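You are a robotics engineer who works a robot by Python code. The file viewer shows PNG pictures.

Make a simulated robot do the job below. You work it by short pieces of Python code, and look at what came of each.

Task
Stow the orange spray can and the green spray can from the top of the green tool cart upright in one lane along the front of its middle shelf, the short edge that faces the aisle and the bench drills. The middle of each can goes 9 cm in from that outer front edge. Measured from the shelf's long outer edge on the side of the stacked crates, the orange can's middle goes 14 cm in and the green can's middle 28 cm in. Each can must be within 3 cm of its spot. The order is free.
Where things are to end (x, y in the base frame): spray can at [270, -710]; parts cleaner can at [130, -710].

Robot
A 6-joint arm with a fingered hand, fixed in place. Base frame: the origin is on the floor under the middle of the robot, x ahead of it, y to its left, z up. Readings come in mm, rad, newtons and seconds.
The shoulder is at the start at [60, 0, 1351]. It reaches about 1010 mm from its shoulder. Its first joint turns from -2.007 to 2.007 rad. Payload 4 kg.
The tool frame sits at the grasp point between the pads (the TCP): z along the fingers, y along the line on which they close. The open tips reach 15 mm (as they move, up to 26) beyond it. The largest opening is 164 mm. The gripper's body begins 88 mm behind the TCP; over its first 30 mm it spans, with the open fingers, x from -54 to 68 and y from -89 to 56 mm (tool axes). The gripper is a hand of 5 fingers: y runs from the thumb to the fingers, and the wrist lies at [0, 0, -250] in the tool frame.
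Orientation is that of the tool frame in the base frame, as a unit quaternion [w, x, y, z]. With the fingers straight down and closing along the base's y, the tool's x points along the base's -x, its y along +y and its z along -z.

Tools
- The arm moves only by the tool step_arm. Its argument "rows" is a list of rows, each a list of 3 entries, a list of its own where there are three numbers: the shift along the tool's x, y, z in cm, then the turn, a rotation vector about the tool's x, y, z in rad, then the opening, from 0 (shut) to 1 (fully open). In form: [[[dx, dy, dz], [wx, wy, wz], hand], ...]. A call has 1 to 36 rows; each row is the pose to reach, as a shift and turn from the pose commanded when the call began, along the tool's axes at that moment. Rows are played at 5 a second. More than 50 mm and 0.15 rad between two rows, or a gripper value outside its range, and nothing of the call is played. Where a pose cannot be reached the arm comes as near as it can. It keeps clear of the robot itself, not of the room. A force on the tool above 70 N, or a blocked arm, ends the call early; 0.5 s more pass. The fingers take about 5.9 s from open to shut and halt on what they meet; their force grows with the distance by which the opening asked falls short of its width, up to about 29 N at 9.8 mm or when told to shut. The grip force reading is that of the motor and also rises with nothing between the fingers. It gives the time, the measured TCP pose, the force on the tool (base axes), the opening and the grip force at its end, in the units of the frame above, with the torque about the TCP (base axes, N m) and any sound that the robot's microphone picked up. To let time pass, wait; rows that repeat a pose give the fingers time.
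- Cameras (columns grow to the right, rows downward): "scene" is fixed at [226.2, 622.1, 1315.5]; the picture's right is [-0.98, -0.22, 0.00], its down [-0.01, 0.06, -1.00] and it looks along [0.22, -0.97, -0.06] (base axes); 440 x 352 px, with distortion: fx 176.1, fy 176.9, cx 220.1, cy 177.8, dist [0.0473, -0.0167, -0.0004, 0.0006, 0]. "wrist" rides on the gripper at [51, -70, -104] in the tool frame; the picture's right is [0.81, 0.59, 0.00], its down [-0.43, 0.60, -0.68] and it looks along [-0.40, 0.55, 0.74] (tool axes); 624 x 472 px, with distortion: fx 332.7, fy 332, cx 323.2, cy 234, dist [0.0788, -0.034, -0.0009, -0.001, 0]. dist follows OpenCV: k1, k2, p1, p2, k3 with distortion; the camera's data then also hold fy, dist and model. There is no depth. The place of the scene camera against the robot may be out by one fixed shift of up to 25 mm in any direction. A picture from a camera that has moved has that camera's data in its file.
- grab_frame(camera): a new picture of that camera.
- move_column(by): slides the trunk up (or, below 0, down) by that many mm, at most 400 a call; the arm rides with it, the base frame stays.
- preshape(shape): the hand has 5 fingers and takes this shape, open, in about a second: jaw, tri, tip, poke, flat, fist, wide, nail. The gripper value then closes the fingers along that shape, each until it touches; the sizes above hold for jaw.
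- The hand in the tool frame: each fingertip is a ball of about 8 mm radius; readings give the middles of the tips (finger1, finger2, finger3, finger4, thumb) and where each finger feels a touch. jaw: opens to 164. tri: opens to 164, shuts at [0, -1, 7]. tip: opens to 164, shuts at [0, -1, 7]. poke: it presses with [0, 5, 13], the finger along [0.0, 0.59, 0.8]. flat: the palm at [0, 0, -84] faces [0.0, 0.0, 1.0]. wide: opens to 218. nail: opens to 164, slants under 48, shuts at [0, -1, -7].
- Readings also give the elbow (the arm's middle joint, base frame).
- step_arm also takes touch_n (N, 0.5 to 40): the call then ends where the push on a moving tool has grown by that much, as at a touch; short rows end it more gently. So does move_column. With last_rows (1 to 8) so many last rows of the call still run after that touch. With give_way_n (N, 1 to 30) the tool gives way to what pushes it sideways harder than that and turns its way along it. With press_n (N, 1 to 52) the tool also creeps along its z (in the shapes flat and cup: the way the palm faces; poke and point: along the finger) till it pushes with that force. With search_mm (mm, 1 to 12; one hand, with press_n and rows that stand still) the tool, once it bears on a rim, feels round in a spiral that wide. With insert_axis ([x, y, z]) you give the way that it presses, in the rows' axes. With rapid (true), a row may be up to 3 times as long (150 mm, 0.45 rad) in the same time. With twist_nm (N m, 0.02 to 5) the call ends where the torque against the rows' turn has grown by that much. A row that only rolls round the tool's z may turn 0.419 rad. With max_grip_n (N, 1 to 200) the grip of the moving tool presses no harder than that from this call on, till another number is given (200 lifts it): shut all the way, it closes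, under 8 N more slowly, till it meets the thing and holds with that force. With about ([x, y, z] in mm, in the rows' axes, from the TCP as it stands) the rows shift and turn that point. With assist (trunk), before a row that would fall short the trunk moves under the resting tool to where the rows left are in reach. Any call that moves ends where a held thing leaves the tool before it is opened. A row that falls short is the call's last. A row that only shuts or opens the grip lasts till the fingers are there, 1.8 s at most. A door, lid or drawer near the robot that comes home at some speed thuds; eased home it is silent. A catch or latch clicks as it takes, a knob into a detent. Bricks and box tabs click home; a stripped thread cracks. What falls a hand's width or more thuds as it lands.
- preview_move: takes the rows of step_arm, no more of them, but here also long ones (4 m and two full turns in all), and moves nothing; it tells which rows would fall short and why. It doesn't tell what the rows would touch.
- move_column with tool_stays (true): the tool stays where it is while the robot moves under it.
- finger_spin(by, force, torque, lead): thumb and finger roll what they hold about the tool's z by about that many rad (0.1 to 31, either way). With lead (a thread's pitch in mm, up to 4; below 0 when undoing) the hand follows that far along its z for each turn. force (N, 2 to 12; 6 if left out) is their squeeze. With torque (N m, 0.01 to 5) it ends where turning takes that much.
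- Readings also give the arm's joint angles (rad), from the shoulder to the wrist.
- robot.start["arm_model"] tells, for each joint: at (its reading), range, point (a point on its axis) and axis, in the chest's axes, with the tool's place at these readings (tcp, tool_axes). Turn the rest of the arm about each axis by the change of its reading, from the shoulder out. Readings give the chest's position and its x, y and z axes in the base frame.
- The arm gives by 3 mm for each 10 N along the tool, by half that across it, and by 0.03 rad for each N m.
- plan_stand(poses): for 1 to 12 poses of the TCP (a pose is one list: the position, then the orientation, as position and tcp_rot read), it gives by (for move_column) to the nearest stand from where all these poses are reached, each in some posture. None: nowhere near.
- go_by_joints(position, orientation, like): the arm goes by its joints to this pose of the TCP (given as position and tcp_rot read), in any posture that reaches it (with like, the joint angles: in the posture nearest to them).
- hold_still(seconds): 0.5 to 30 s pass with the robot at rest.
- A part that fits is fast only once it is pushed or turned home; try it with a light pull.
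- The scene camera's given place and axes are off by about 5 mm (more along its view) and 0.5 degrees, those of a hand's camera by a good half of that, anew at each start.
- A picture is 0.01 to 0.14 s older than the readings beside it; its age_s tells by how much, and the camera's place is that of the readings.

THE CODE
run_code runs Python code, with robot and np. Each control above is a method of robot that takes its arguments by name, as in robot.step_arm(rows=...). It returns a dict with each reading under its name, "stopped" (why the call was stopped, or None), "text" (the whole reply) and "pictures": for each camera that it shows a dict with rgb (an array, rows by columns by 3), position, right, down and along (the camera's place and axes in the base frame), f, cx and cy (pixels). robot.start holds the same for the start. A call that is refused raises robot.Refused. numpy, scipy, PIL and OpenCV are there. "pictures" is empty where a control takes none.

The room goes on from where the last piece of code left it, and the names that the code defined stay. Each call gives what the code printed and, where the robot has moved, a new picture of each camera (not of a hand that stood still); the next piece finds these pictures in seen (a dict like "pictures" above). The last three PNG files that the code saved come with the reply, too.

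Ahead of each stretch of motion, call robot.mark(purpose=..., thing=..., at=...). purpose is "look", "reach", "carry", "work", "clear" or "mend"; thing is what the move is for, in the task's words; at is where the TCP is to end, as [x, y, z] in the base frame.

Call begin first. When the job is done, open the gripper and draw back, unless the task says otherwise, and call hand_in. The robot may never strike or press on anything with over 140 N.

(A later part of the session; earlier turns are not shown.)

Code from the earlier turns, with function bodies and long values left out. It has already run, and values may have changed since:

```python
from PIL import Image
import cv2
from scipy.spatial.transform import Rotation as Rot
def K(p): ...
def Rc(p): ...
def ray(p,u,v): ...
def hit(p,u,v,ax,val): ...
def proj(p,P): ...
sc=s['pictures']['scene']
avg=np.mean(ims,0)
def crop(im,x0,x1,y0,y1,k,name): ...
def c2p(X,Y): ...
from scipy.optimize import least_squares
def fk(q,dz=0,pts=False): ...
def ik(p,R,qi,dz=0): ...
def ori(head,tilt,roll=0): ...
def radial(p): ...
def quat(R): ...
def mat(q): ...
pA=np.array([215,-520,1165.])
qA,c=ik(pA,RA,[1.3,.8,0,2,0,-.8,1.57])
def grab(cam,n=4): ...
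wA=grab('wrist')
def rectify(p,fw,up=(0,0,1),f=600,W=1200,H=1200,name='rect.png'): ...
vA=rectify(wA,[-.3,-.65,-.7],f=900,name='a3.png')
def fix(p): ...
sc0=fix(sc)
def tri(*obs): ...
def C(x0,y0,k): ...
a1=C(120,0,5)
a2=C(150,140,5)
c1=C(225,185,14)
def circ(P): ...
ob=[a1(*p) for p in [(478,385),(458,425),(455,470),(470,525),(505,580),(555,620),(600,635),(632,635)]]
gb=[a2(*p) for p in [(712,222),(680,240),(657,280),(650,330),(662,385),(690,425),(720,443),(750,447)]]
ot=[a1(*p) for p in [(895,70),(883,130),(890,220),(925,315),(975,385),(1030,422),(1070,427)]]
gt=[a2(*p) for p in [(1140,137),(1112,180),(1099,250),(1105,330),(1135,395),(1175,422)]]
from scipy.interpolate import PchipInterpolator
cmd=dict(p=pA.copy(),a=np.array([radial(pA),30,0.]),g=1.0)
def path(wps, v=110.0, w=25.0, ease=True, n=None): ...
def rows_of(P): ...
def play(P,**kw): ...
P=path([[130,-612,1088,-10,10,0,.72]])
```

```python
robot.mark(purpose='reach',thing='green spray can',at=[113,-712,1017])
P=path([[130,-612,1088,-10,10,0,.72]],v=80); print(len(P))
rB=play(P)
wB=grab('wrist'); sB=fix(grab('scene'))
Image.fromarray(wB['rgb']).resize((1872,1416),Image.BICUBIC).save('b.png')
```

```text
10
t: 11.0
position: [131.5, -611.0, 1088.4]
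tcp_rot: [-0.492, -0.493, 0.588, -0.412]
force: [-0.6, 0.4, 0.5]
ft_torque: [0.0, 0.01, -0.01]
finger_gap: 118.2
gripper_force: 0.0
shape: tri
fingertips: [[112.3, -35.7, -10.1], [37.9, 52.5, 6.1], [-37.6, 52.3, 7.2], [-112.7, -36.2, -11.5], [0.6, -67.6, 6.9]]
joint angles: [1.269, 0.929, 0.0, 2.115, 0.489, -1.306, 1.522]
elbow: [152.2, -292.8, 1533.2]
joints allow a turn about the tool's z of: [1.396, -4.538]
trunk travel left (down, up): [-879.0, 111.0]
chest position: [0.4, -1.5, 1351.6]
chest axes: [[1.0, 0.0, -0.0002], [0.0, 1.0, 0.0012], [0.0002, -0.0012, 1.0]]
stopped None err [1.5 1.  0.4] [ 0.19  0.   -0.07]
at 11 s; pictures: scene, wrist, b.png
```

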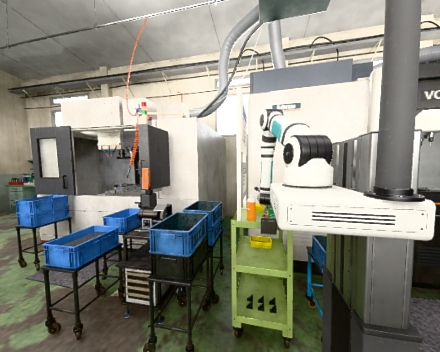

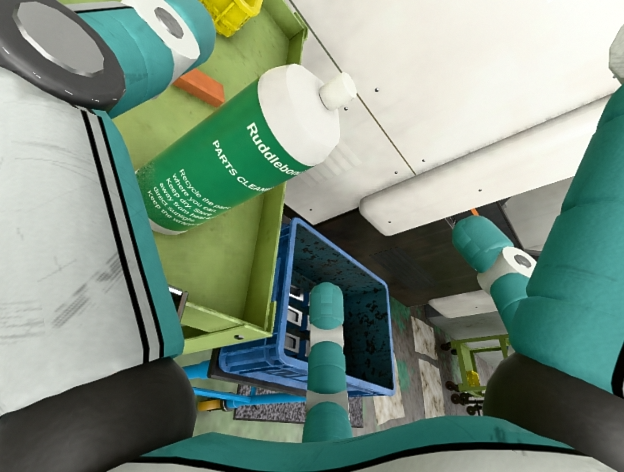

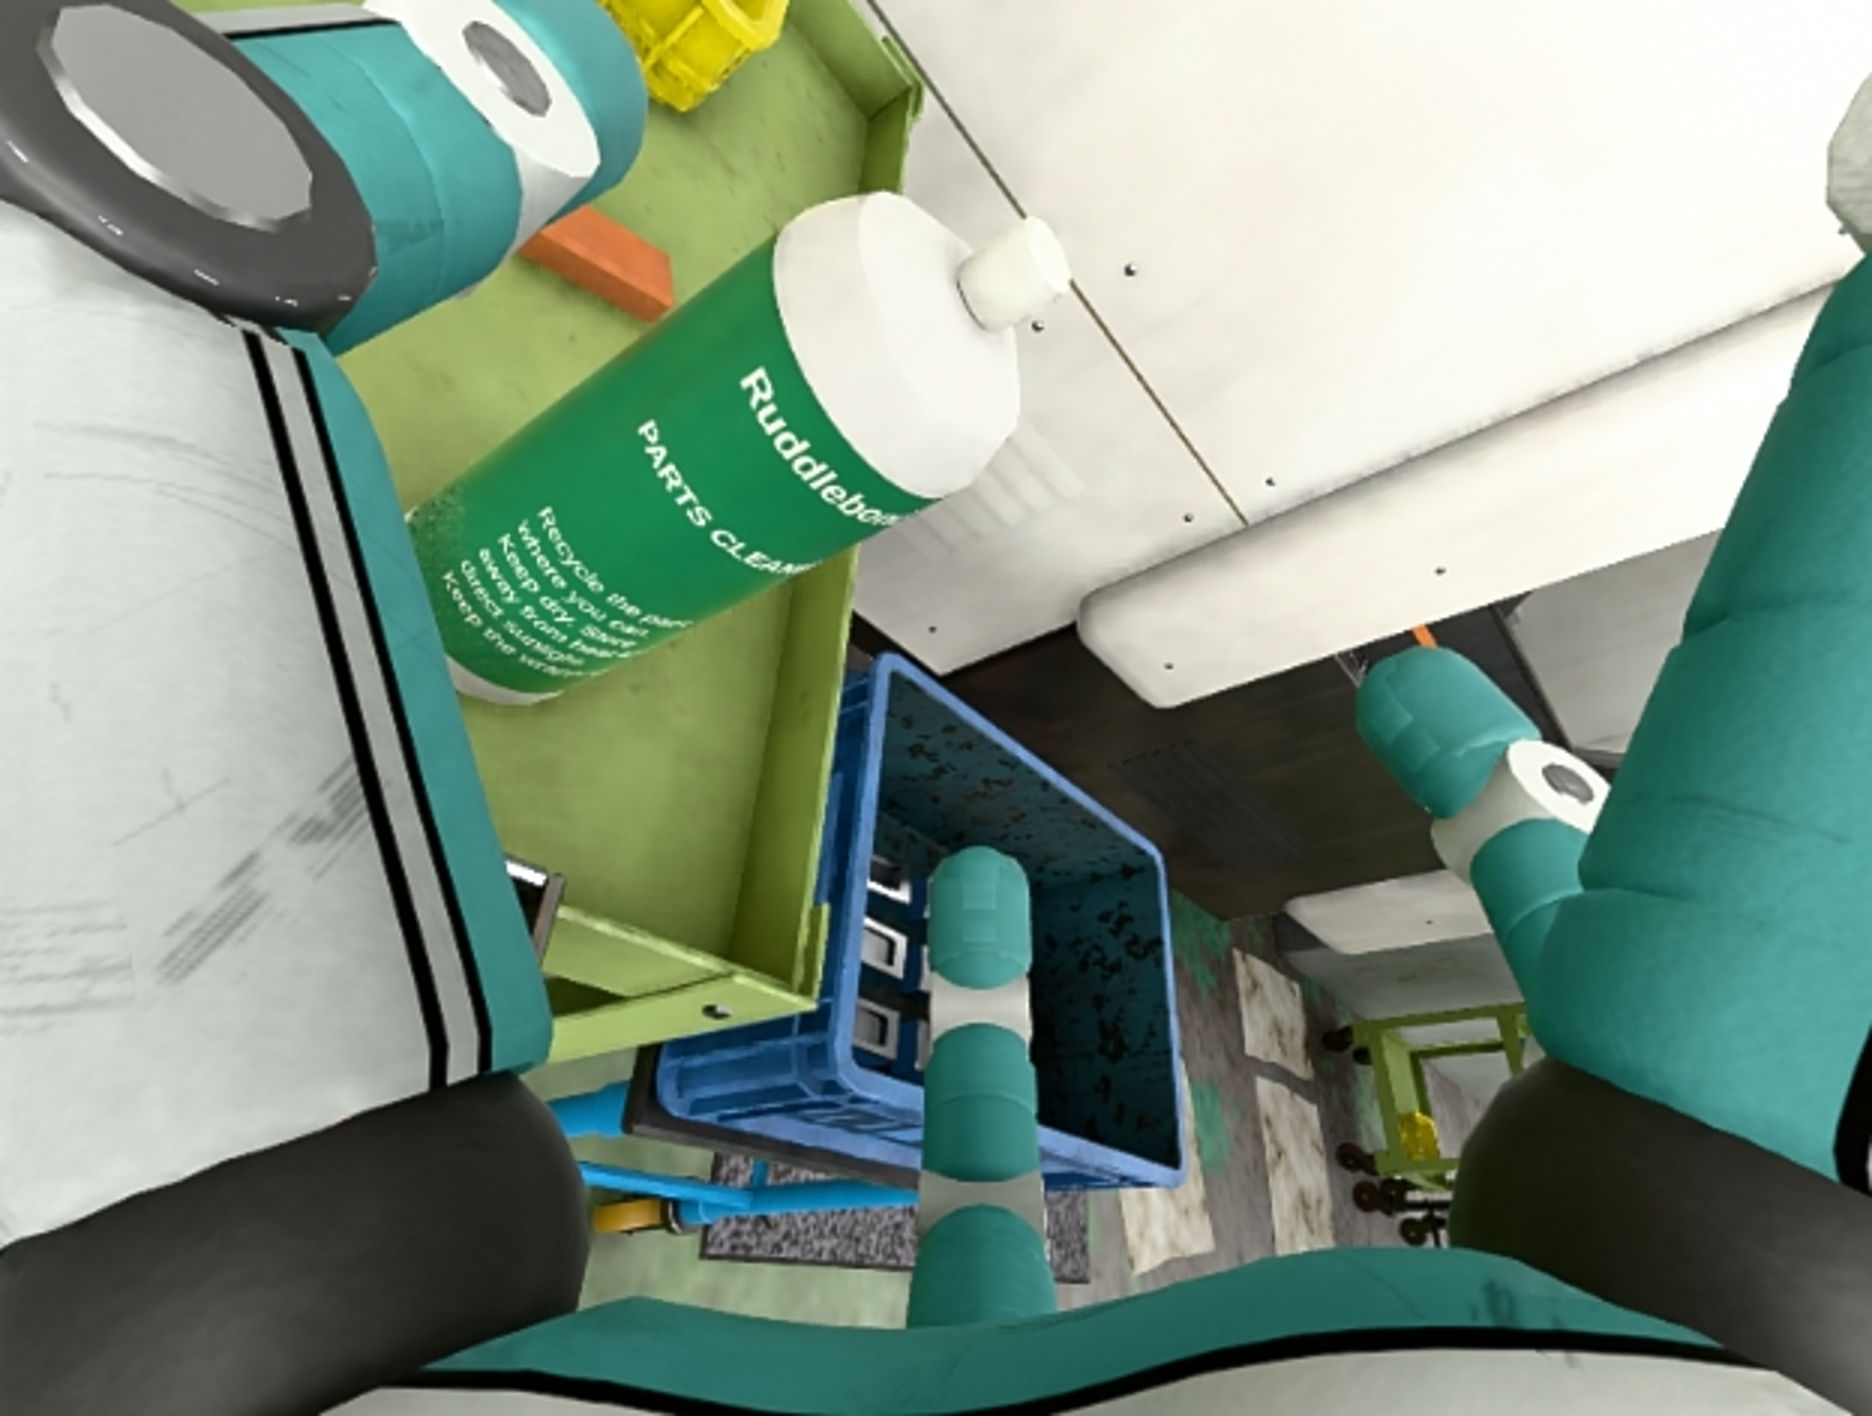

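```python
b=C(0,0,3)
a3=lambda X,Y: proj(wA,ray(vA,X,Y)[0]+500*ray(vA,X,Y)[1])[0]
pairs=dict(nozzle=(a2(1370,250),b(1050,250)),corner=(a2(805,886),b(815,1009)),bolt=(a2(716,838),b(715,1011)),rim2=(a2(755,797),b(735,973)),rim2b=(a2(648,780),b(630,997)),boxBR=(a2(672,588),b(563,877)),stone=(a2(1066,126),b(675,308)),stone2=(a2(1087,80),b(670,256)),R=(a2(1062,238),b(764,370)),farcorner=(a3(517,295),b(866,118)),farcornertop=(a3(518,262),b(908,88)),b1=(a3(705,146),b(1130,269)),b2=(a3(698,237),b(1037,326)),b3=(a3(853,447),b(932,629)),b4=(a3(1022,283),b(1168,666)))
for n,(u,v) in pairs.items(): print(n,tri((wA,u),(wB,v)))
gtB=[b(*p) for p in [(778,235),(773,275),(783,330),(815,395),(860,455),(900,488),(935,498)]]
for z in (1040,1043,1046,1049): print(z,circ([hit(wB,*u,2,z) for u in gtB]),circ([hit(wA,*u,2,z) for u in gt]))
def draw_can(p,c,z0,name,k=3,extra=[]):
    im=np.array(Image.fromarray(p['rgb']).resize((p['rgb'].shape[1]*k,p['rgb'].shape[0]*k),Image.BICUBIC))
    t=np.linspace(0,2*np.pi,60)
    L=[np.c_[c[0]+r*np.cos(t),c[1]+r*np.sin(t),np.full(60,z0+h)] for h,r in ((0,33),(158,33),(173,33),(202,7))]+[np.linspace(a,b_,30) for a,b_ in extra]
    for l in L: cv2.polylines(im,[((proj(p,l)+.5)*k-.5).round().astype(np.int32)],False,(255,0,255),1,cv2.LINE_AA)
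    Image.fromarray(im).save(name); return im
_=draw_can(wB,(115,-724),886,'b.png')
```

```text
nozzle (array([ 117.5, -716.7, 1092.6]), [0.5, 0.5])
corner (array([   8.1, -616.5,  935.7]), [1.4, 1.4])
bolt (array([  16.5, -619.5,  901.3]), [0.7, 0.7])
rim2 (array([  34.4, -621.3,  929.6]), [0.9, 0.9])
rim2b (array([  30.2, -624.5,  876.2]), [0.5, 0.5])
boxBR (array([ 108.1, -617.8,  957.3]), [0.9, 0.9])
stone (array([  89.1, -898.2,  887. ]), [0.8, 0.8])
stone2 (array([ 107.4, -889.2,  910.6]), [0.2, 0.2])
R (array([ 144. , -689.6, 1044.2]), [1.1, 1.1])
farcorner (array([   -0.5, -1198.2,   878.3]), [1.1, 1.1])
farcornertop (array([    4.7, -1174.9,   920.1]), [1.2, 1.2])
b1 (array([ -353.7, -1468.5,   884.3]), [1.3, 1.3])
b2 (array([ -352.4, -1466.7,   772. ]), [1.4, 1.4])
b3 (array([ -683.2, -1444.1,   358.6]), [3.0, 3.0])
b4 (array([ -901.9, -1394.4,   634. ]), [3.2, 3.2])
1040 (array([ 109.2, -730.7]), 34.9) (array([ 110.9, -728.9]), 34.7)
1043 (array([ 112. , -725.6]), 34.0) (array([ 113., -725.]), 34.3)
1046 (array([ 114.7, -720.5]), 33.1) (array([ 115.1, -721.1]), 33.8)
1049 (array([ 117.5, -715.4]), 32.2) (array([ 117.1, -717.2]), 33.3)
at 11 s; pictures: b.png
```

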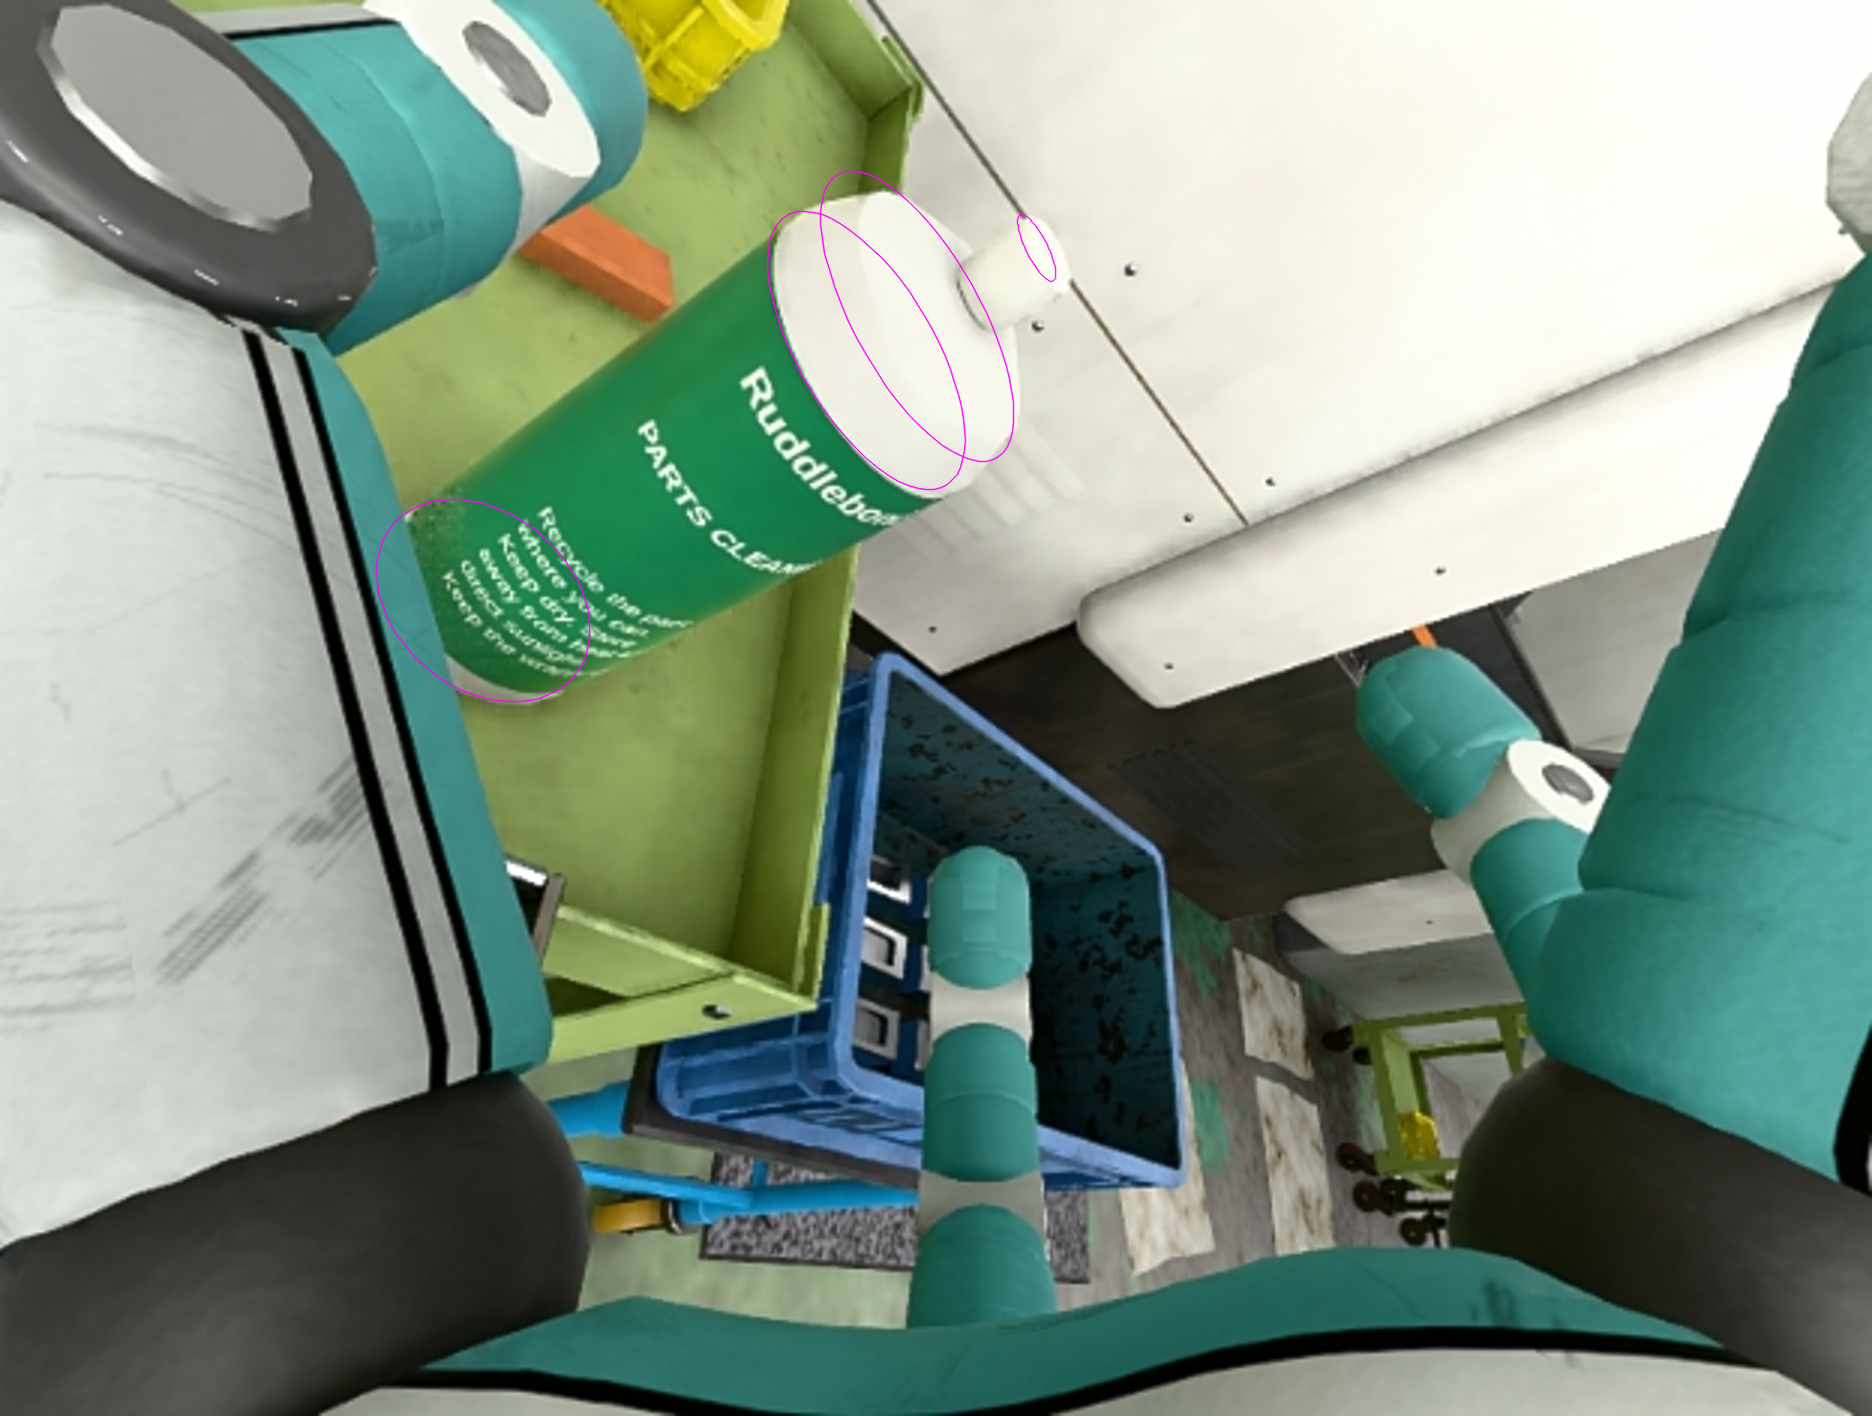

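```python
RB=mat(rB['tcp_rot']); tipsB=np.array(rB['fingertips'])@RB.T+rB['position']
print((proj(wB,tipsB[1:3])+.5)*3)
BOX=dict(pocket=([99,-623,860],[206,-555,957]),toplip=([0,-624,880],[420,-619,932]),topfloor=([0,-1200,880],[420,-619,886]),
 midlip=([0,-624,560],[420,-619,614]),midfloor=([0,-1200,560],[420,-619,567]),postR=([-4,-658,150],[37,-617,932]),postL=([372,-658,150],[420,-617,932]),white=([335,-700,886],[385,-640,1700]))
def dbox(P,lo,hi):
    d=np.maximum(np.array(lo)-P,P-np.array(hi)); return np.linalg.norm(np.maximum(d,0),axis=1)+np.minimum(d.max(1),0)
def hand(g,hold=None):
    H={}; r=g*82+8
    for n,a in dict(f1=108,f2=36,f3=-36,f4=-108,th=180).items():
        u=np.array([np.sin(np.radians(a)),np.cos(np.radians(a)),0]); Z=np.array([0,0,1.])
        if n in('f1','f4'): k=[46*u-89*Z,81*u-55*Z,118*u-11*Z]
        else: k=[46*u-89*Z,((46+r)/2+20)*u-45*Z,r*u+7*Z]
        H[n]=(np.r_[np.linspace(k[0],k[1],12),np.linspace(k[1],k[2],14)],np.r_[np.full(12,11),np.linspace(11,8,14)])
    t=np.linspace(0,2*np.pi,36)
    ring=lambda r,z: np.c_[r*np.cos(t),r*np.sin(t),np.full(36,z)]
    H['palm']=(np.vstack([ring(57,z) for z in(-86,-100,-112)]+[ring(50,-125),ring(40,-140)]+[ring(36,z) for z in range(-150,-230,-10)]+[ring(48,z) for z in range(-230,-300,-10)]),0)
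    H['cam']=(np.array([[53,-73,-110.],[50,-68,-125]]),18)
    if hold is not None:
        Rg=ori(0,10); c=np.array([0,-4.3,2])
        H['can']=(np.vstack([ring(r,z-hold) for r,z in [(33,z) for z in range(0,161,10)]+[(22,0),(11,0),(28,175),(8,206)]])@Rg+c,0)
    return H
def clear(P,hold=None,cans={},lim=25):
    W=np.vstack([np.r_[cmd['p'],cmd['a'],cmd['g']],P]); W=np.vstack([np.linspace(a,b_,5)[1:] for a,b_ in zip(W[:-1],W[1:])])
    out={}
    for x in W:
        R=ori(*x[3:6])
        for n,(Q,r) in hand(x[6],hold).items():
            Qw=Q@R.T+x[:3]
            ds={m:(dbox(Qw,*bx)-r).min() for m,bx in BOX.items()}
            for m,(cx,cy,cz) in cans.items():
                dr=np.hypot(Qw[:,0]-cx,Qw[:,1]-cy)
                d1=dbox(np.c_[dr,Qw[:,2]],[-99,cz],[33,cz+180]); d2=dbox(np.c_[dr,Qw[:,2]],[-99,cz],[8,cz+206])
                ds[m]=(np.minimum(d1,d2)-r).min()
            for m,d in ds.items():
                if d<out.get((n,m),(lim,))[0]: out[(n,m)]=(round(float(d),1),x[:3].round())
    for k,v in sorted(out.items(),key=lambda kv:kv[1][0]): print(k,v)
def tcp_for(c,z,head): return np.array([c[0],c[1],z])-ori(head,10)@np.array([0,-4.3,2])
for hd in (-10,-18):
    g=tcp_for((115.5,-720.5),1012,hd); print(hd,g)
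    P=path([[g[0]+8,g[1]+36,1052,hd*.8,10,0,.68],[*g,hd,10,0,.6]],v=70); print(len(P))
    clear(P,cans=dict(green=(115.5,-720.5,886),orange=(276,-721,886)))
```

```text
[[1374.23   730.039]
 [ 970.875  898.097]]
-10 [ 111.607 -717.814 1012.347]
10
('f4', 'pocket') (-1.0, array([ 125., -651., 1072.]))
('f4', 'green') (4.6, array([ 112., -718., 1012.]))
('f3', 'green') (9.6, array([ 112., -718., 1012.]))
('f4', 'topfloor') (9.7, array([ 112., -718., 1012.]))
('f2', 'green') (10.5, array([ 112., -715., 1017.]))
('th', 'green') (12.1, array([ 112., -718., 1012.]))
('palm', 'pocket') (14.4, array([ 112., -718., 1012.]))
('f4', 'toplip') (20.1, array([ 122., -665., 1063.]))
('f1', 'green') (21.1, array([ 112., -718., 1012.]))
-18 [ 112.019 -717.298 1012.347]
10
('f4', 'pocket') (0.3, array([ 125., -647., 1074.]))
('f4', 'green') (4.6, array([ 112., -717., 1012.]))
('f3', 'green') (9.6, array([ 112., -717., 1012.]))
('f4', 'topfloor') (9.7, array([ 112., -717., 1012.]))
('f2', 'green') (10.7, array([ 112., -717., 1012.]))
('th', 'green') (12.1, array([ 112., -717., 1012.]))
('palm', 'pocket') (14.6, array([ 112., -717., 1012.]))
('f1', 'green') (21.1, array([ 112., -717., 1012.]))
('f4', 'toplip') (21.7, array([ 123., -662., 1065.]))
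at 11 s; pictures: none, as the robot has not moved
```

```python
for hd in (-10,-16):
    g=tcp_for((115.5,-720.5),1012,hd); print(hd,g)
    P=path([[g[0]+11,g[1]+50,1079,-10,10,0,.70],[g[0]+3,g[1]+13,1046,hd,10,0,.64],[*g,hd,10,0,.6]],v=70); print(len(P))
    clear(P,cans=dict(green=(115.5,-720.5,886),orange=(276,-721,886)))
```

```text
-10 [ 111.607 -717.814 1012.347]
11
('f4', 'green') (4.6, array([ 112., -718., 1012.]))
('f4', 'pocket') (8.6, array([ 112., -718., 1012.]))
('f3', 'green') (9.6, array([ 112., -718., 1012.]))
('f4', 'topfloor') (9.7, array([ 112., -718., 1012.]))
('f2', 'green') (10.7, array([ 112., -717., 1016.]))
('th', 'green') (12.1, array([ 112., -718., 1012.]))
('palm', 'pocket') (14.4, array([ 112., -718., 1012.]))
('f1', 'green') (21.1, array([ 112., -718., 1012.]))
('f4', 'toplip') (22.7, array([ 112., -718., 1012.]))
-16 [ 111.909 -717.421 1012.347]
11
('f4', 'green') (4.6, array([ 112., -717., 1012.]))
('f3', 'green') (9.6, array([ 112., -717., 1012.]))
('f4', 'topfloor') (9.7, array([ 112., -717., 1012.]))
('f4', 'pocket') (10.3, array([ 125., -652., 1083.]))
('f2', 'green') (10.7, array([ 112., -717., 1012.]))
('th', 'green') (12.1, array([ 112., -717., 1012.]))
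('palm', 'pocket') (14.5, array([ 112., -717., 1012.]))
('f1', 'green') (21.1, array([ 112., -717., 1012.]))
at 11 s; pictures: none, as the robot has not moved
```

```python
hd=-13
g=tcp_for((115.5,-720.5),1012,hd)
P=path([[g[0]+11,g[1]+50,1080,-10,10,0,.70],[g[0]+3,g[1]+13,1046,hd,10,0,.64],[*g,hd,10,0,.6]],v=60)
rC=play(P)
wC=grab('wrist')
_=draw_can(wC,(115.5,-720.5),888,'b.png')
```

```text
t: 13.9
position: [111.1, -718.8, 1011.5]
tcp_rot: [-0.503, -0.478, 0.598, -0.401]
force: [0.2, 0.1, 0.1]
ft_torque: [0.0, -0.03, 0.03]
finger_gap: 98.7
gripper_force: 0.1
shape: tri
fingertips: [[112.4, -36.4, -11.7], [33.5, 46.3, 6.6], [-34.0, 46.4, 6.0], [-108.0, -34.4, -6.9], [0.2, -57.9, 7.4]]
joint angles: [1.354, 1.22, 0.0, 1.656, 0.475, -1.161, 1.449]
elbow: [136.0, -336.9, 1436.8]
joints allow a turn about the tool's z of: [1.571, -4.363]
trunk travel left (down, up): [-879.0, 111.0]
chest position: [0.9, -1.5, 1350.7]
chest axes: [[1.0, 0.0, -0.0001], [0.0, 1.0, 0.0016], [0.0001, -0.0016, 1.0]]
stopped None err [-0.7 -1.2 -0.8] [-0.06  0.09  0.21]
at 14 s; pictures: scene, wrist, b.png
```

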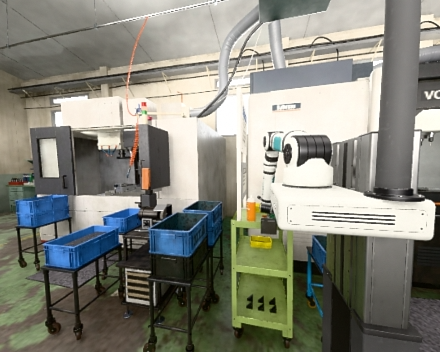

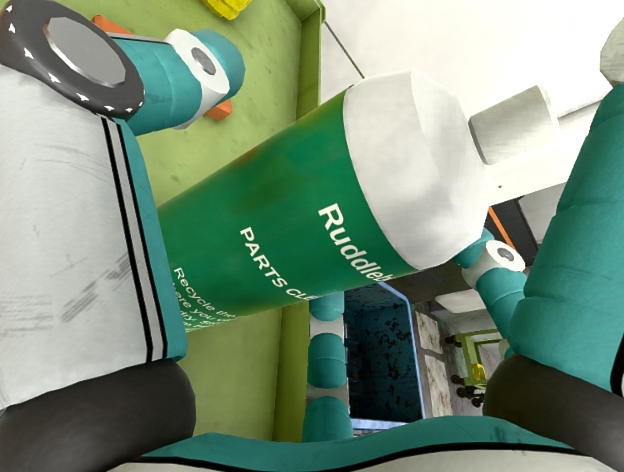

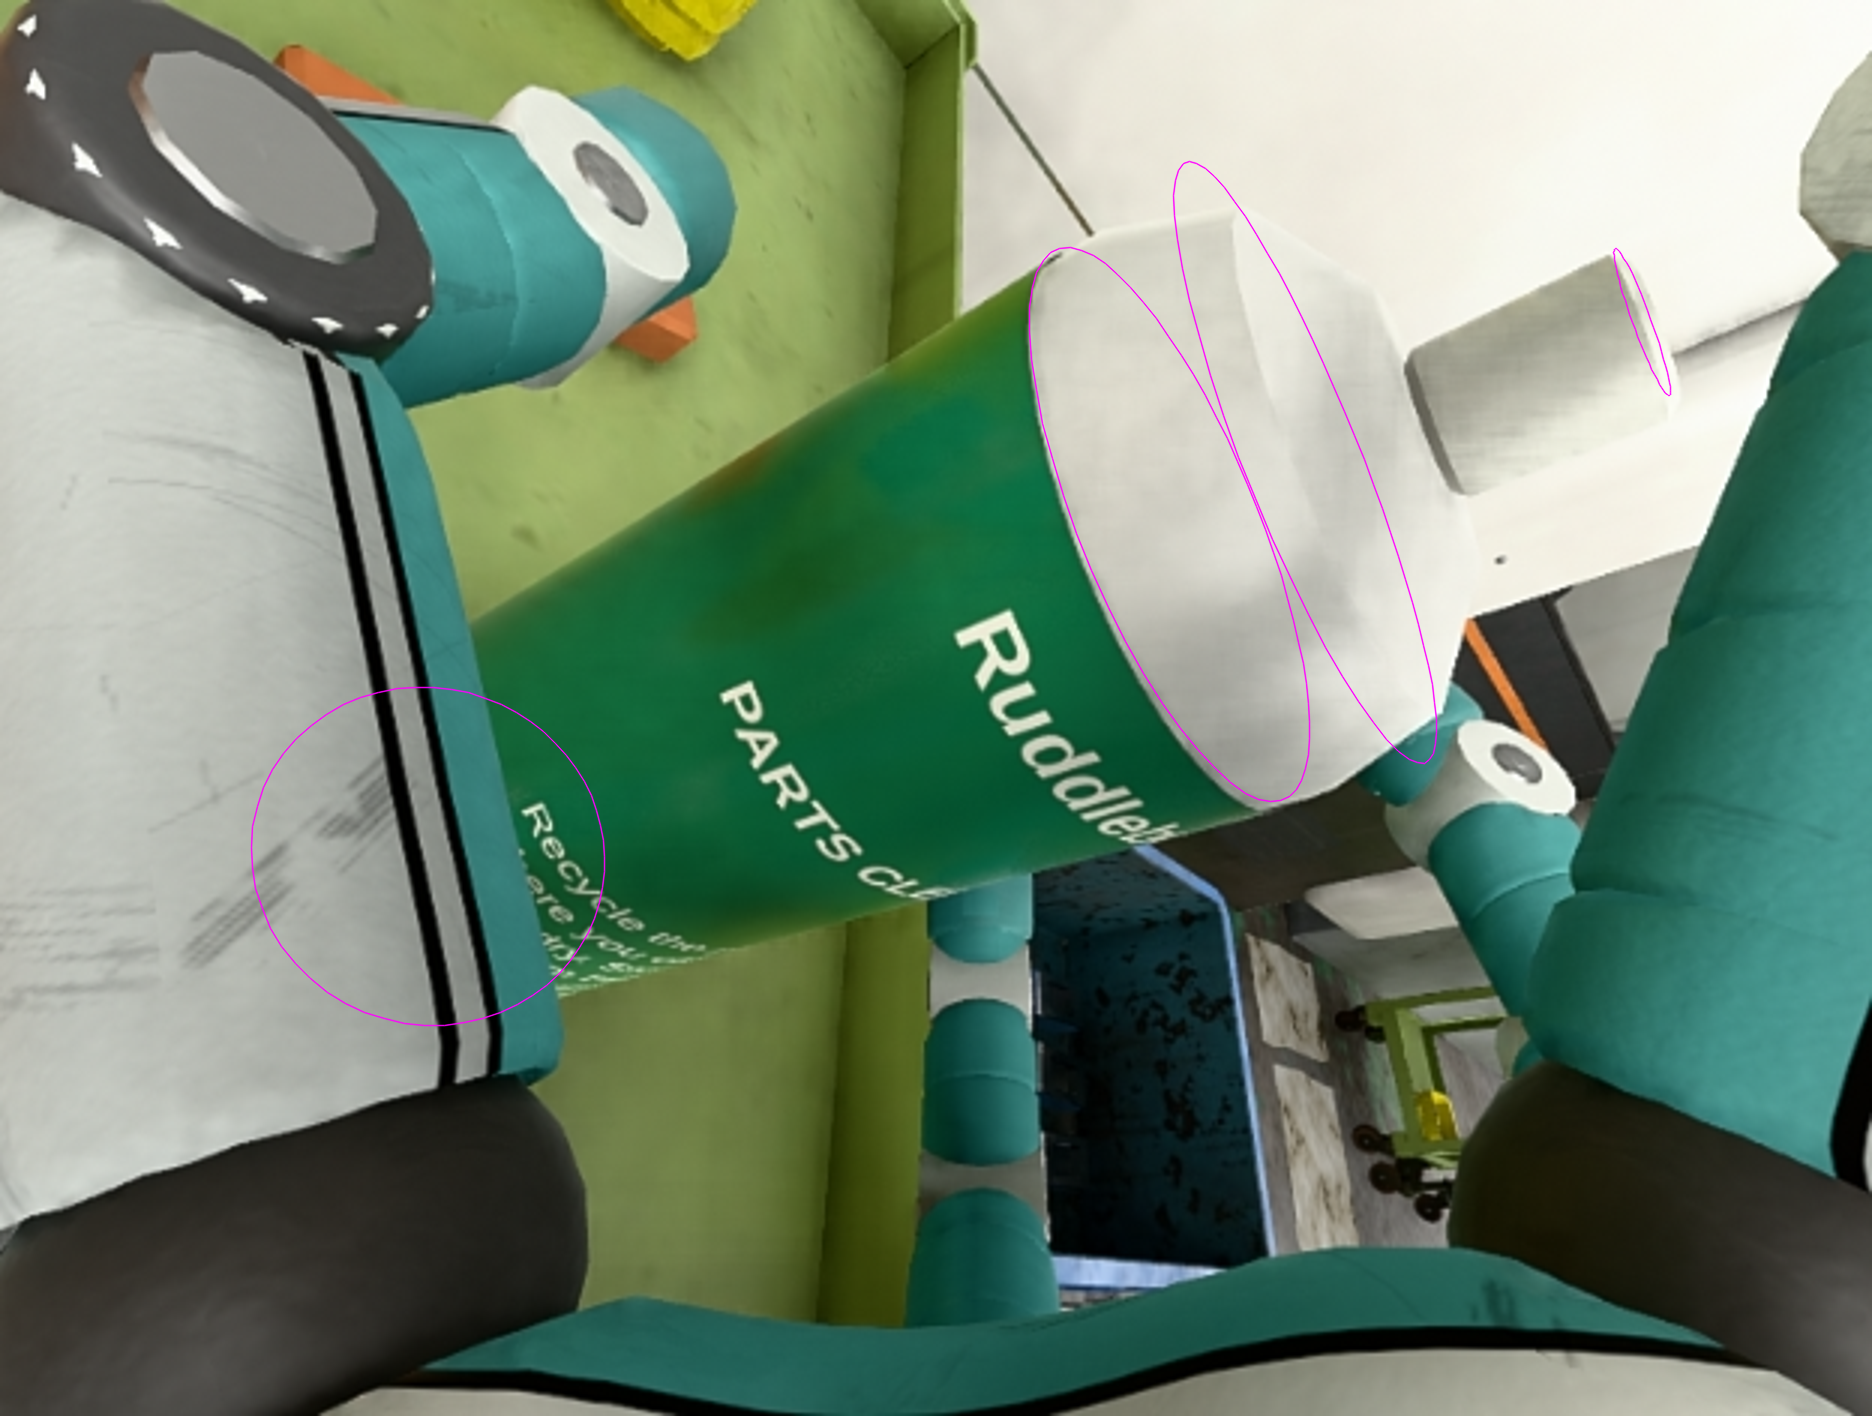

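```python
def grip(gv,n=2,**kw):
    return play(np.array([np.r_[cmd['p'],cmd['a'],gv]]*n),**kw)
rD=grip(0.0,2)
wD=grab('wrist')
_=draw_can(wD,(115.5,-720.5),888,'b.png')
```

```text
t: 16.4
position: [111.2, -718.7, 1011.8]
tcp_rot: [-0.501, -0.479, 0.599, -0.401]
force: [-0.2, -0.5, 0.5]
mean force: [-0.35, 0.11, 0.16]
ft_torque: [0.13, -0.09, 0.0]
finger_gap: 65.9
gripper_force: 28.6
shape: tri
fingertips: [[100.2, -33.7, 0.1], [23.2, 35.0, 6.2], [-23.5, 37.3, 5.0], [-102.1, -34.7, -1.5], [0.0, -35.0, 5.1]]
touch: [-, [21.2, 31.4, 3.7], [-23.6, 31.9, 6.2], [-101.3, -28.2, 1.1], [0.2, -30.2, 3.3]]
joint angles: [1.354, 1.218, 0.0, 1.658, 0.475, -1.155, 1.449]
elbow: [134.6, -337.5, 1437.7]
joints allow a turn about the tool's z of: [1.571, -4.363]
trunk travel left (down, up): [-879.0, 111.0]
chest position: [0.9, -1.3, 1350.7]
chest axes: [[1.0, 0.0, -0.0001], [0.0, 1.0, 0.0015], [0.0001, -0.0015, 1.0]]
stopped None err [-0.6 -1.1 -0.5] [ 0.15 -0.06  0.32]
at 16 s; pictures: scene, wrist, b.png
```

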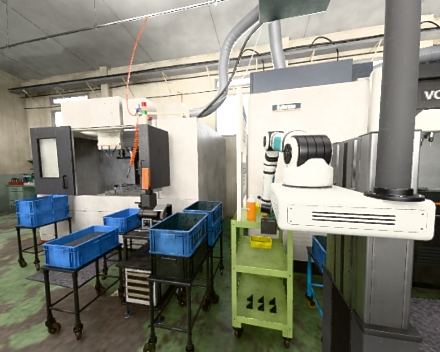

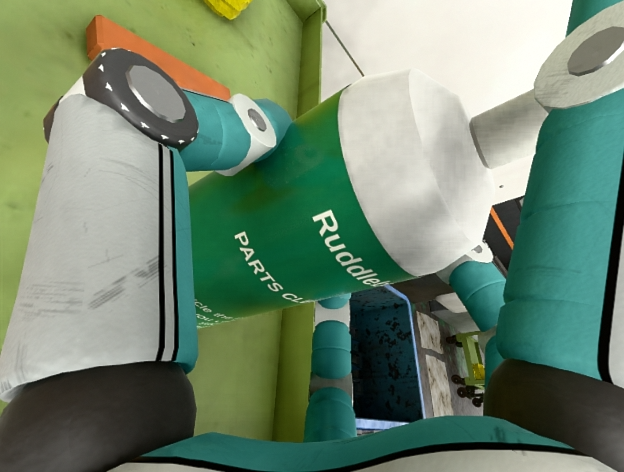

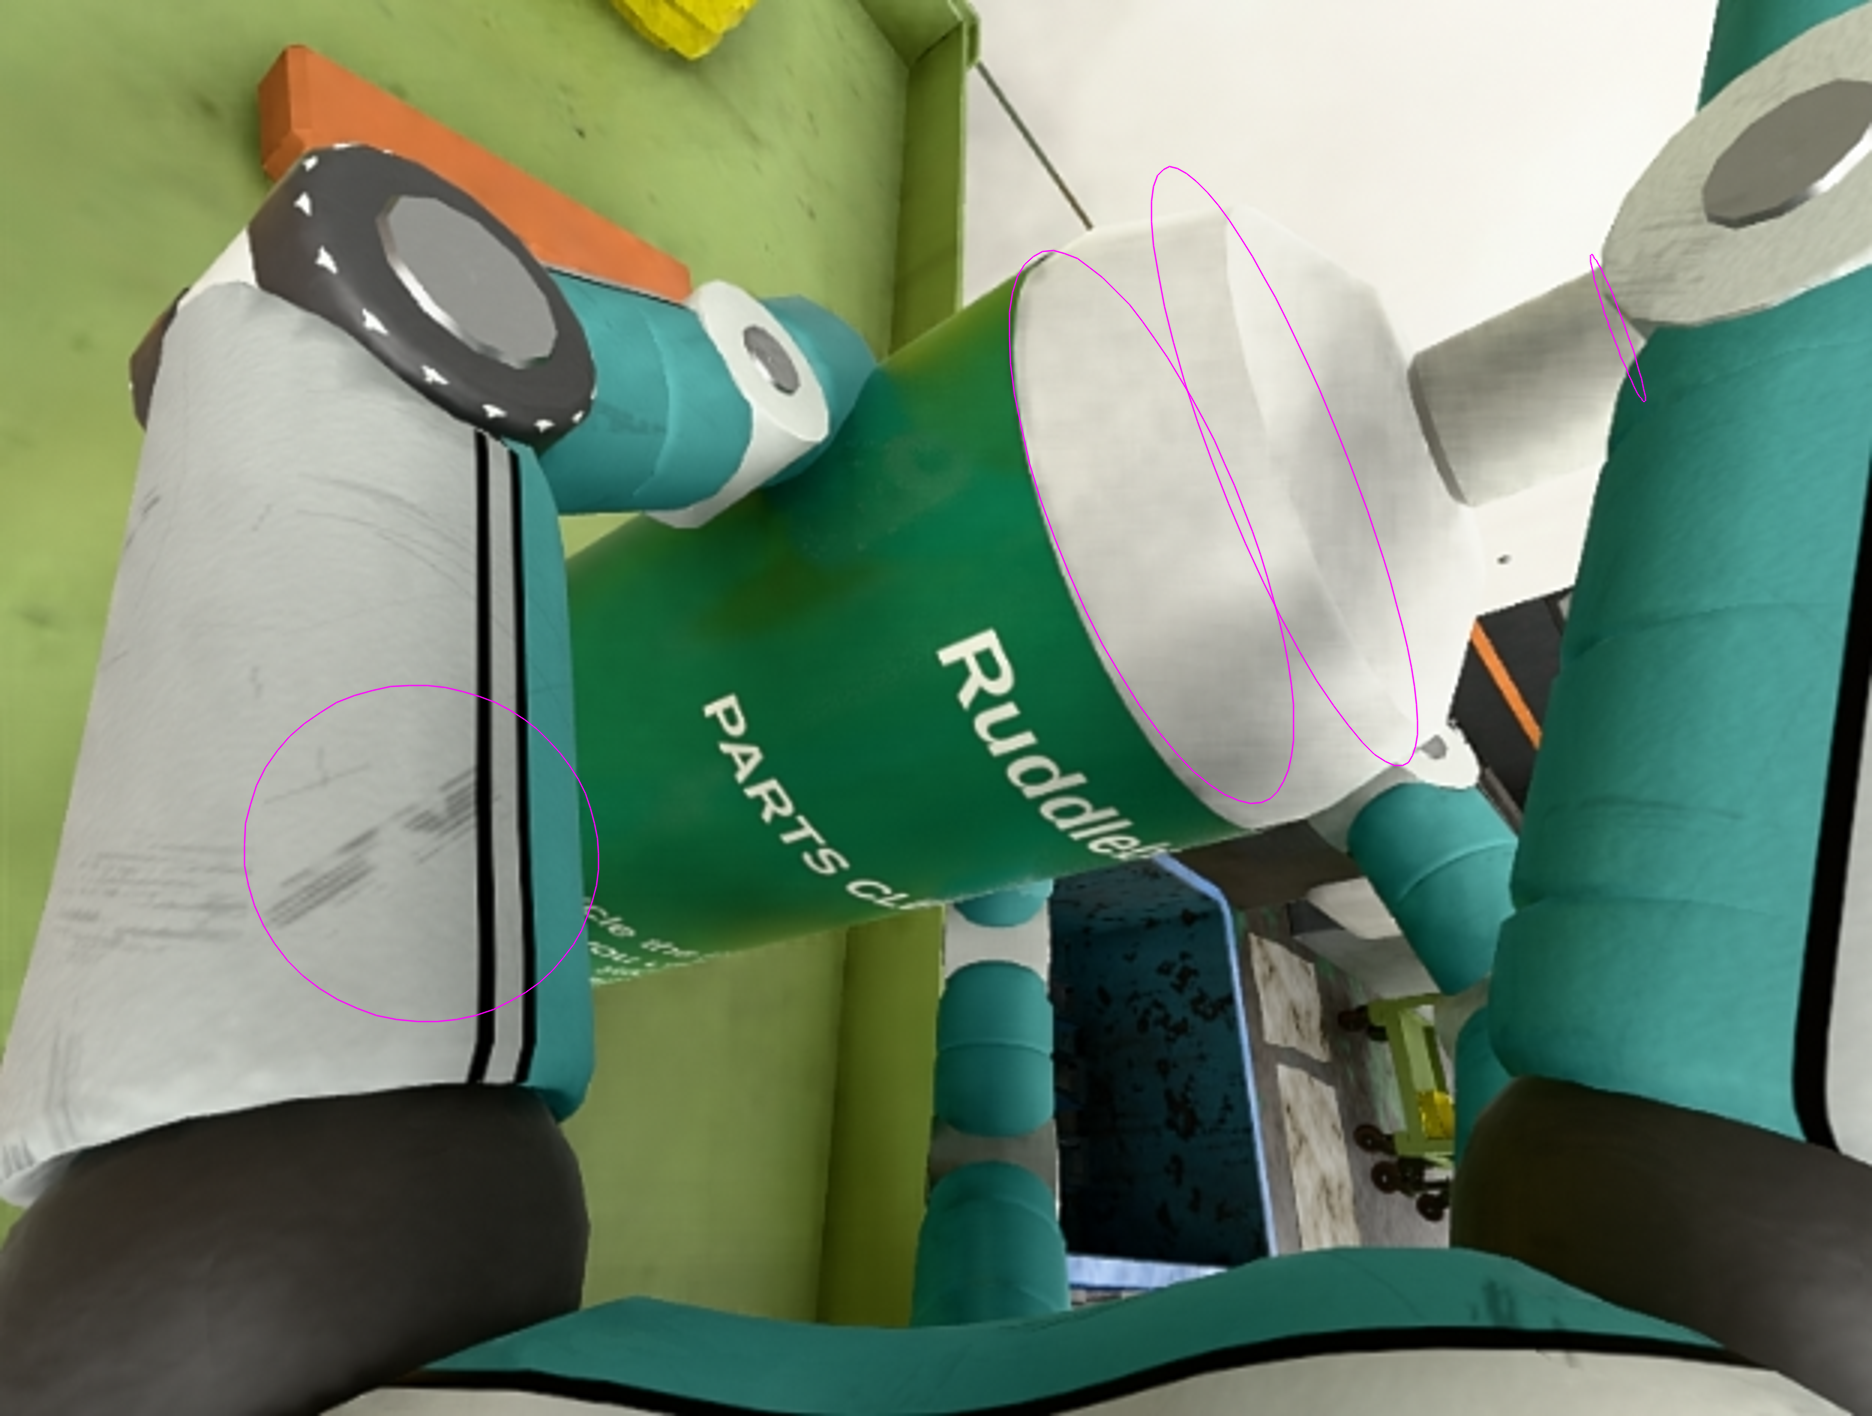

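```python
def toolcam(p):
    q=dict(p); Rm=mat(rB['tcp_rot'])
    q.update(position=Rm.T@(wB['position']-rB['position']),right=Rm.T@wB['right'],down=Rm.T@wB['down'],along=Rm.T@wB['along']); return q
def fit_can(p,side,top,x0):
    # side: silhouette pixels, top: label-top pixels ; params: centre of label top ring, two tilts
    def f(x):
        c=x[:3]; ax=Rot.from_rotvec(np.array(x0[2])*x[3]+np.array(x0[3])*x[4]).apply(x0[1]); e=[]
        for u in side:
            o,d=ray(p,*u); n=np.cross(d,ax); e.append(abs((c-o)@n)/np.linalg.norm(n)-33)
        for u in top:
            o,d=ray(p,*u); t=np.linspace(0,2*np.pi,1440); e1=np.cross(ax,x0[2]); e1/=np.linalg.norm(e1); e2=np.cross(ax,e1)
            Q=c+33*(np.outer(np.cos(t),e1)+np.outer(np.sin(t),e2)); Q=Q[(Q-c)@(o-c)>-300]
            e.append(np.linalg.norm(np.cross(Q-o,d),axis=1).min())
        return e
    r=least_squares(f,np.r_[x0[0],0,0],x_scale=[1,1,1,.01,.01],diff_step=None)
    return r.x[:3],Rot.from_rotvec(np.array(x0[2])*r.x[3]+np.array(x0[3])*r.x[4]).apply(x0[1]),np.abs(r.fun).max()
X0=([115.5,-720.5,1046],[0,0,1.],[1.,0,0],[0,1.,0])
print(fit_can(wC,[b(*u) for u in [(480,620),(760,441),(1030,268),(580,992),(860,916),(1240,812)]],[b(*u) for u in [(1032,290),(1030,370),(1050,480),(1100,615),(1170,730),(1240,798)]],X0))
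print(fit_can(wD,[b(*u) for u in [(570,555),(890,354),(1015,277),(600,984),(860,916),(1240,832)]],[b(*u) for u in [(1016,300),(1015,380),(1038,490),(1090,630),(1160,745),(1235,820)]],X0))
P=path([[113,-716,1060,-13,10,0,0],[135,-680,1112,-10,10,0,0],[190,-590,1140,0,10,0,0],[265,-525,1160,8,12,0,0]],v=110); print(len(P))
clear(P,hold=126,cans=dict(orange=(276,-721,886)))
print(robot.preview_move(rows=rows_of(P))['text'])
print(ik(P[-1][:3],ori(*P[-1][3:6]),qA))
clear(np.vstack([P,[P[-1]-[0,0,z,0,0,0,0] for z in range(0,420,20)]]),hold=126,lim=40)
```

```text
(array([ 115.396, -720.152, 1045.383]), array([-0.001,  0.001,  1.   ]), np.float64(0.3275472663690473))
(array([ 116.668, -717.334, 1047.434]), array([0.001, 0.018, 1.   ]), np.float64(0.4459793623719932))
15
('can', 'topfloor') (2.2, array([ 112., -718., 1015.]))
('f4', 'pocket') (11.2, array([ 112., -718., 1015.]))
('f4', 'topfloor') (12.0, array([ 112., -718., 1015.]))
('palm', 'pocket') (16.7, array([ 112., -718., 1015.]))
every row is in reach
fingertips at the last pose, as now bent (base frame): [[300.0, -541.0, 1258.0], [232.0, -540.0, 1181.0], [228.0, -530.0, 1136.0], [296.0, -498.0, 1061.0], [300.0, -525.0, 1159.0]]
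(array([ 1.027,  0.651,  0.   ,  2.374,  0.416, -1.254,  1.523]), np.float64(5.422501975431377e-26))
('can', 'topfloor') (2.2, array([ 112., -718., 1015.]))
('f4', 'pocket') (11.2, array([ 112., -718., 1015.]))
('f4', 'topfloor') (12.0, array([ 112., -718., 1015.]))
('palm', 'pocket') (16.7, array([ 112., -718., 1015.]))
('f4', 'toplip') (25.5, array([ 112., -718., 1015.]))
('f3', 'pocket') (34.2, array([ 112., -718., 1015.]))
('can', 'pocket') (36.4, array([ 265., -525.,  830.]))
at 16 s; pictures: scene, wrist
```

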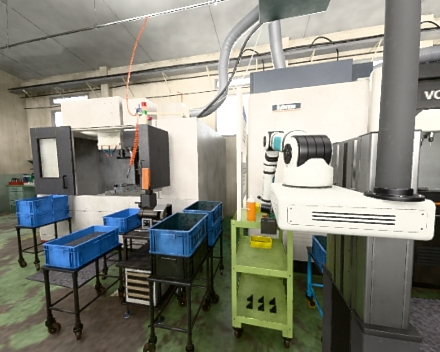

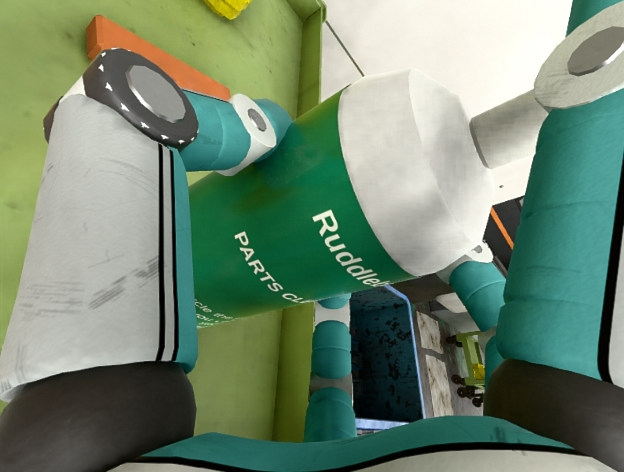

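```python
robot.mark(purpose='carry',thing='green spray can',at=[127,-710,692])
rE=play(P)
wE=grab('wrist'); sE=fix(grab('scene'))
Image.fromarray(wE['rgb']).resize((1872,1416),Image.BICUBIC).save('b.png')
crop(sE['rgb'],220,300,165,245,12,'c1.png')
```

```text
t: 19.9
position: [265.0, -526.5, 1159.7]
tcp_rot: [0.413, 0.585, -0.511, 0.476]
force: [0.1, -0.7, -3.4]
ft_torque: [0.0, -0.02, -0.01]
finger_gap: 65.3
gripper_force: 28.7
shape: tri
fingertips: [[94.9, -31.4, 3.3], [22.9, 33.8, 5.7], [-24.5, 35.8, 5.4], [-93.2, -33.6, 2.0], [-0.4, -34.9, 6.1]]
touch: [-, [22.8, 29.4, 4.7], [-23.9, 30.4, 6.4], [-93.5, -27.3, 6.2], [0.2, -30.6, 3.8]]
joint angles: [1.028, 0.648, 0.0, 2.375, 0.417, -1.255, 1.525]
elbow: [180.8, -207.8, 1608.5]
joints allow a turn about the tool's z of: [1.396, -4.538]
trunk travel left (down, up): [-879.0, 111.0]
chest position: [0.9, -1.4, 1351.6]
chest axes: [[1.0, 0.0, -0.0006], [0.0, 1.0, 0.001], [0.0006, -0.001, 1.0]]
stopped None err [-0.  -1.5 -0.3] [-0.08 -0.2  -0.12]
at 20 s; pictures: scene, wrist, b.png, c1.png
```

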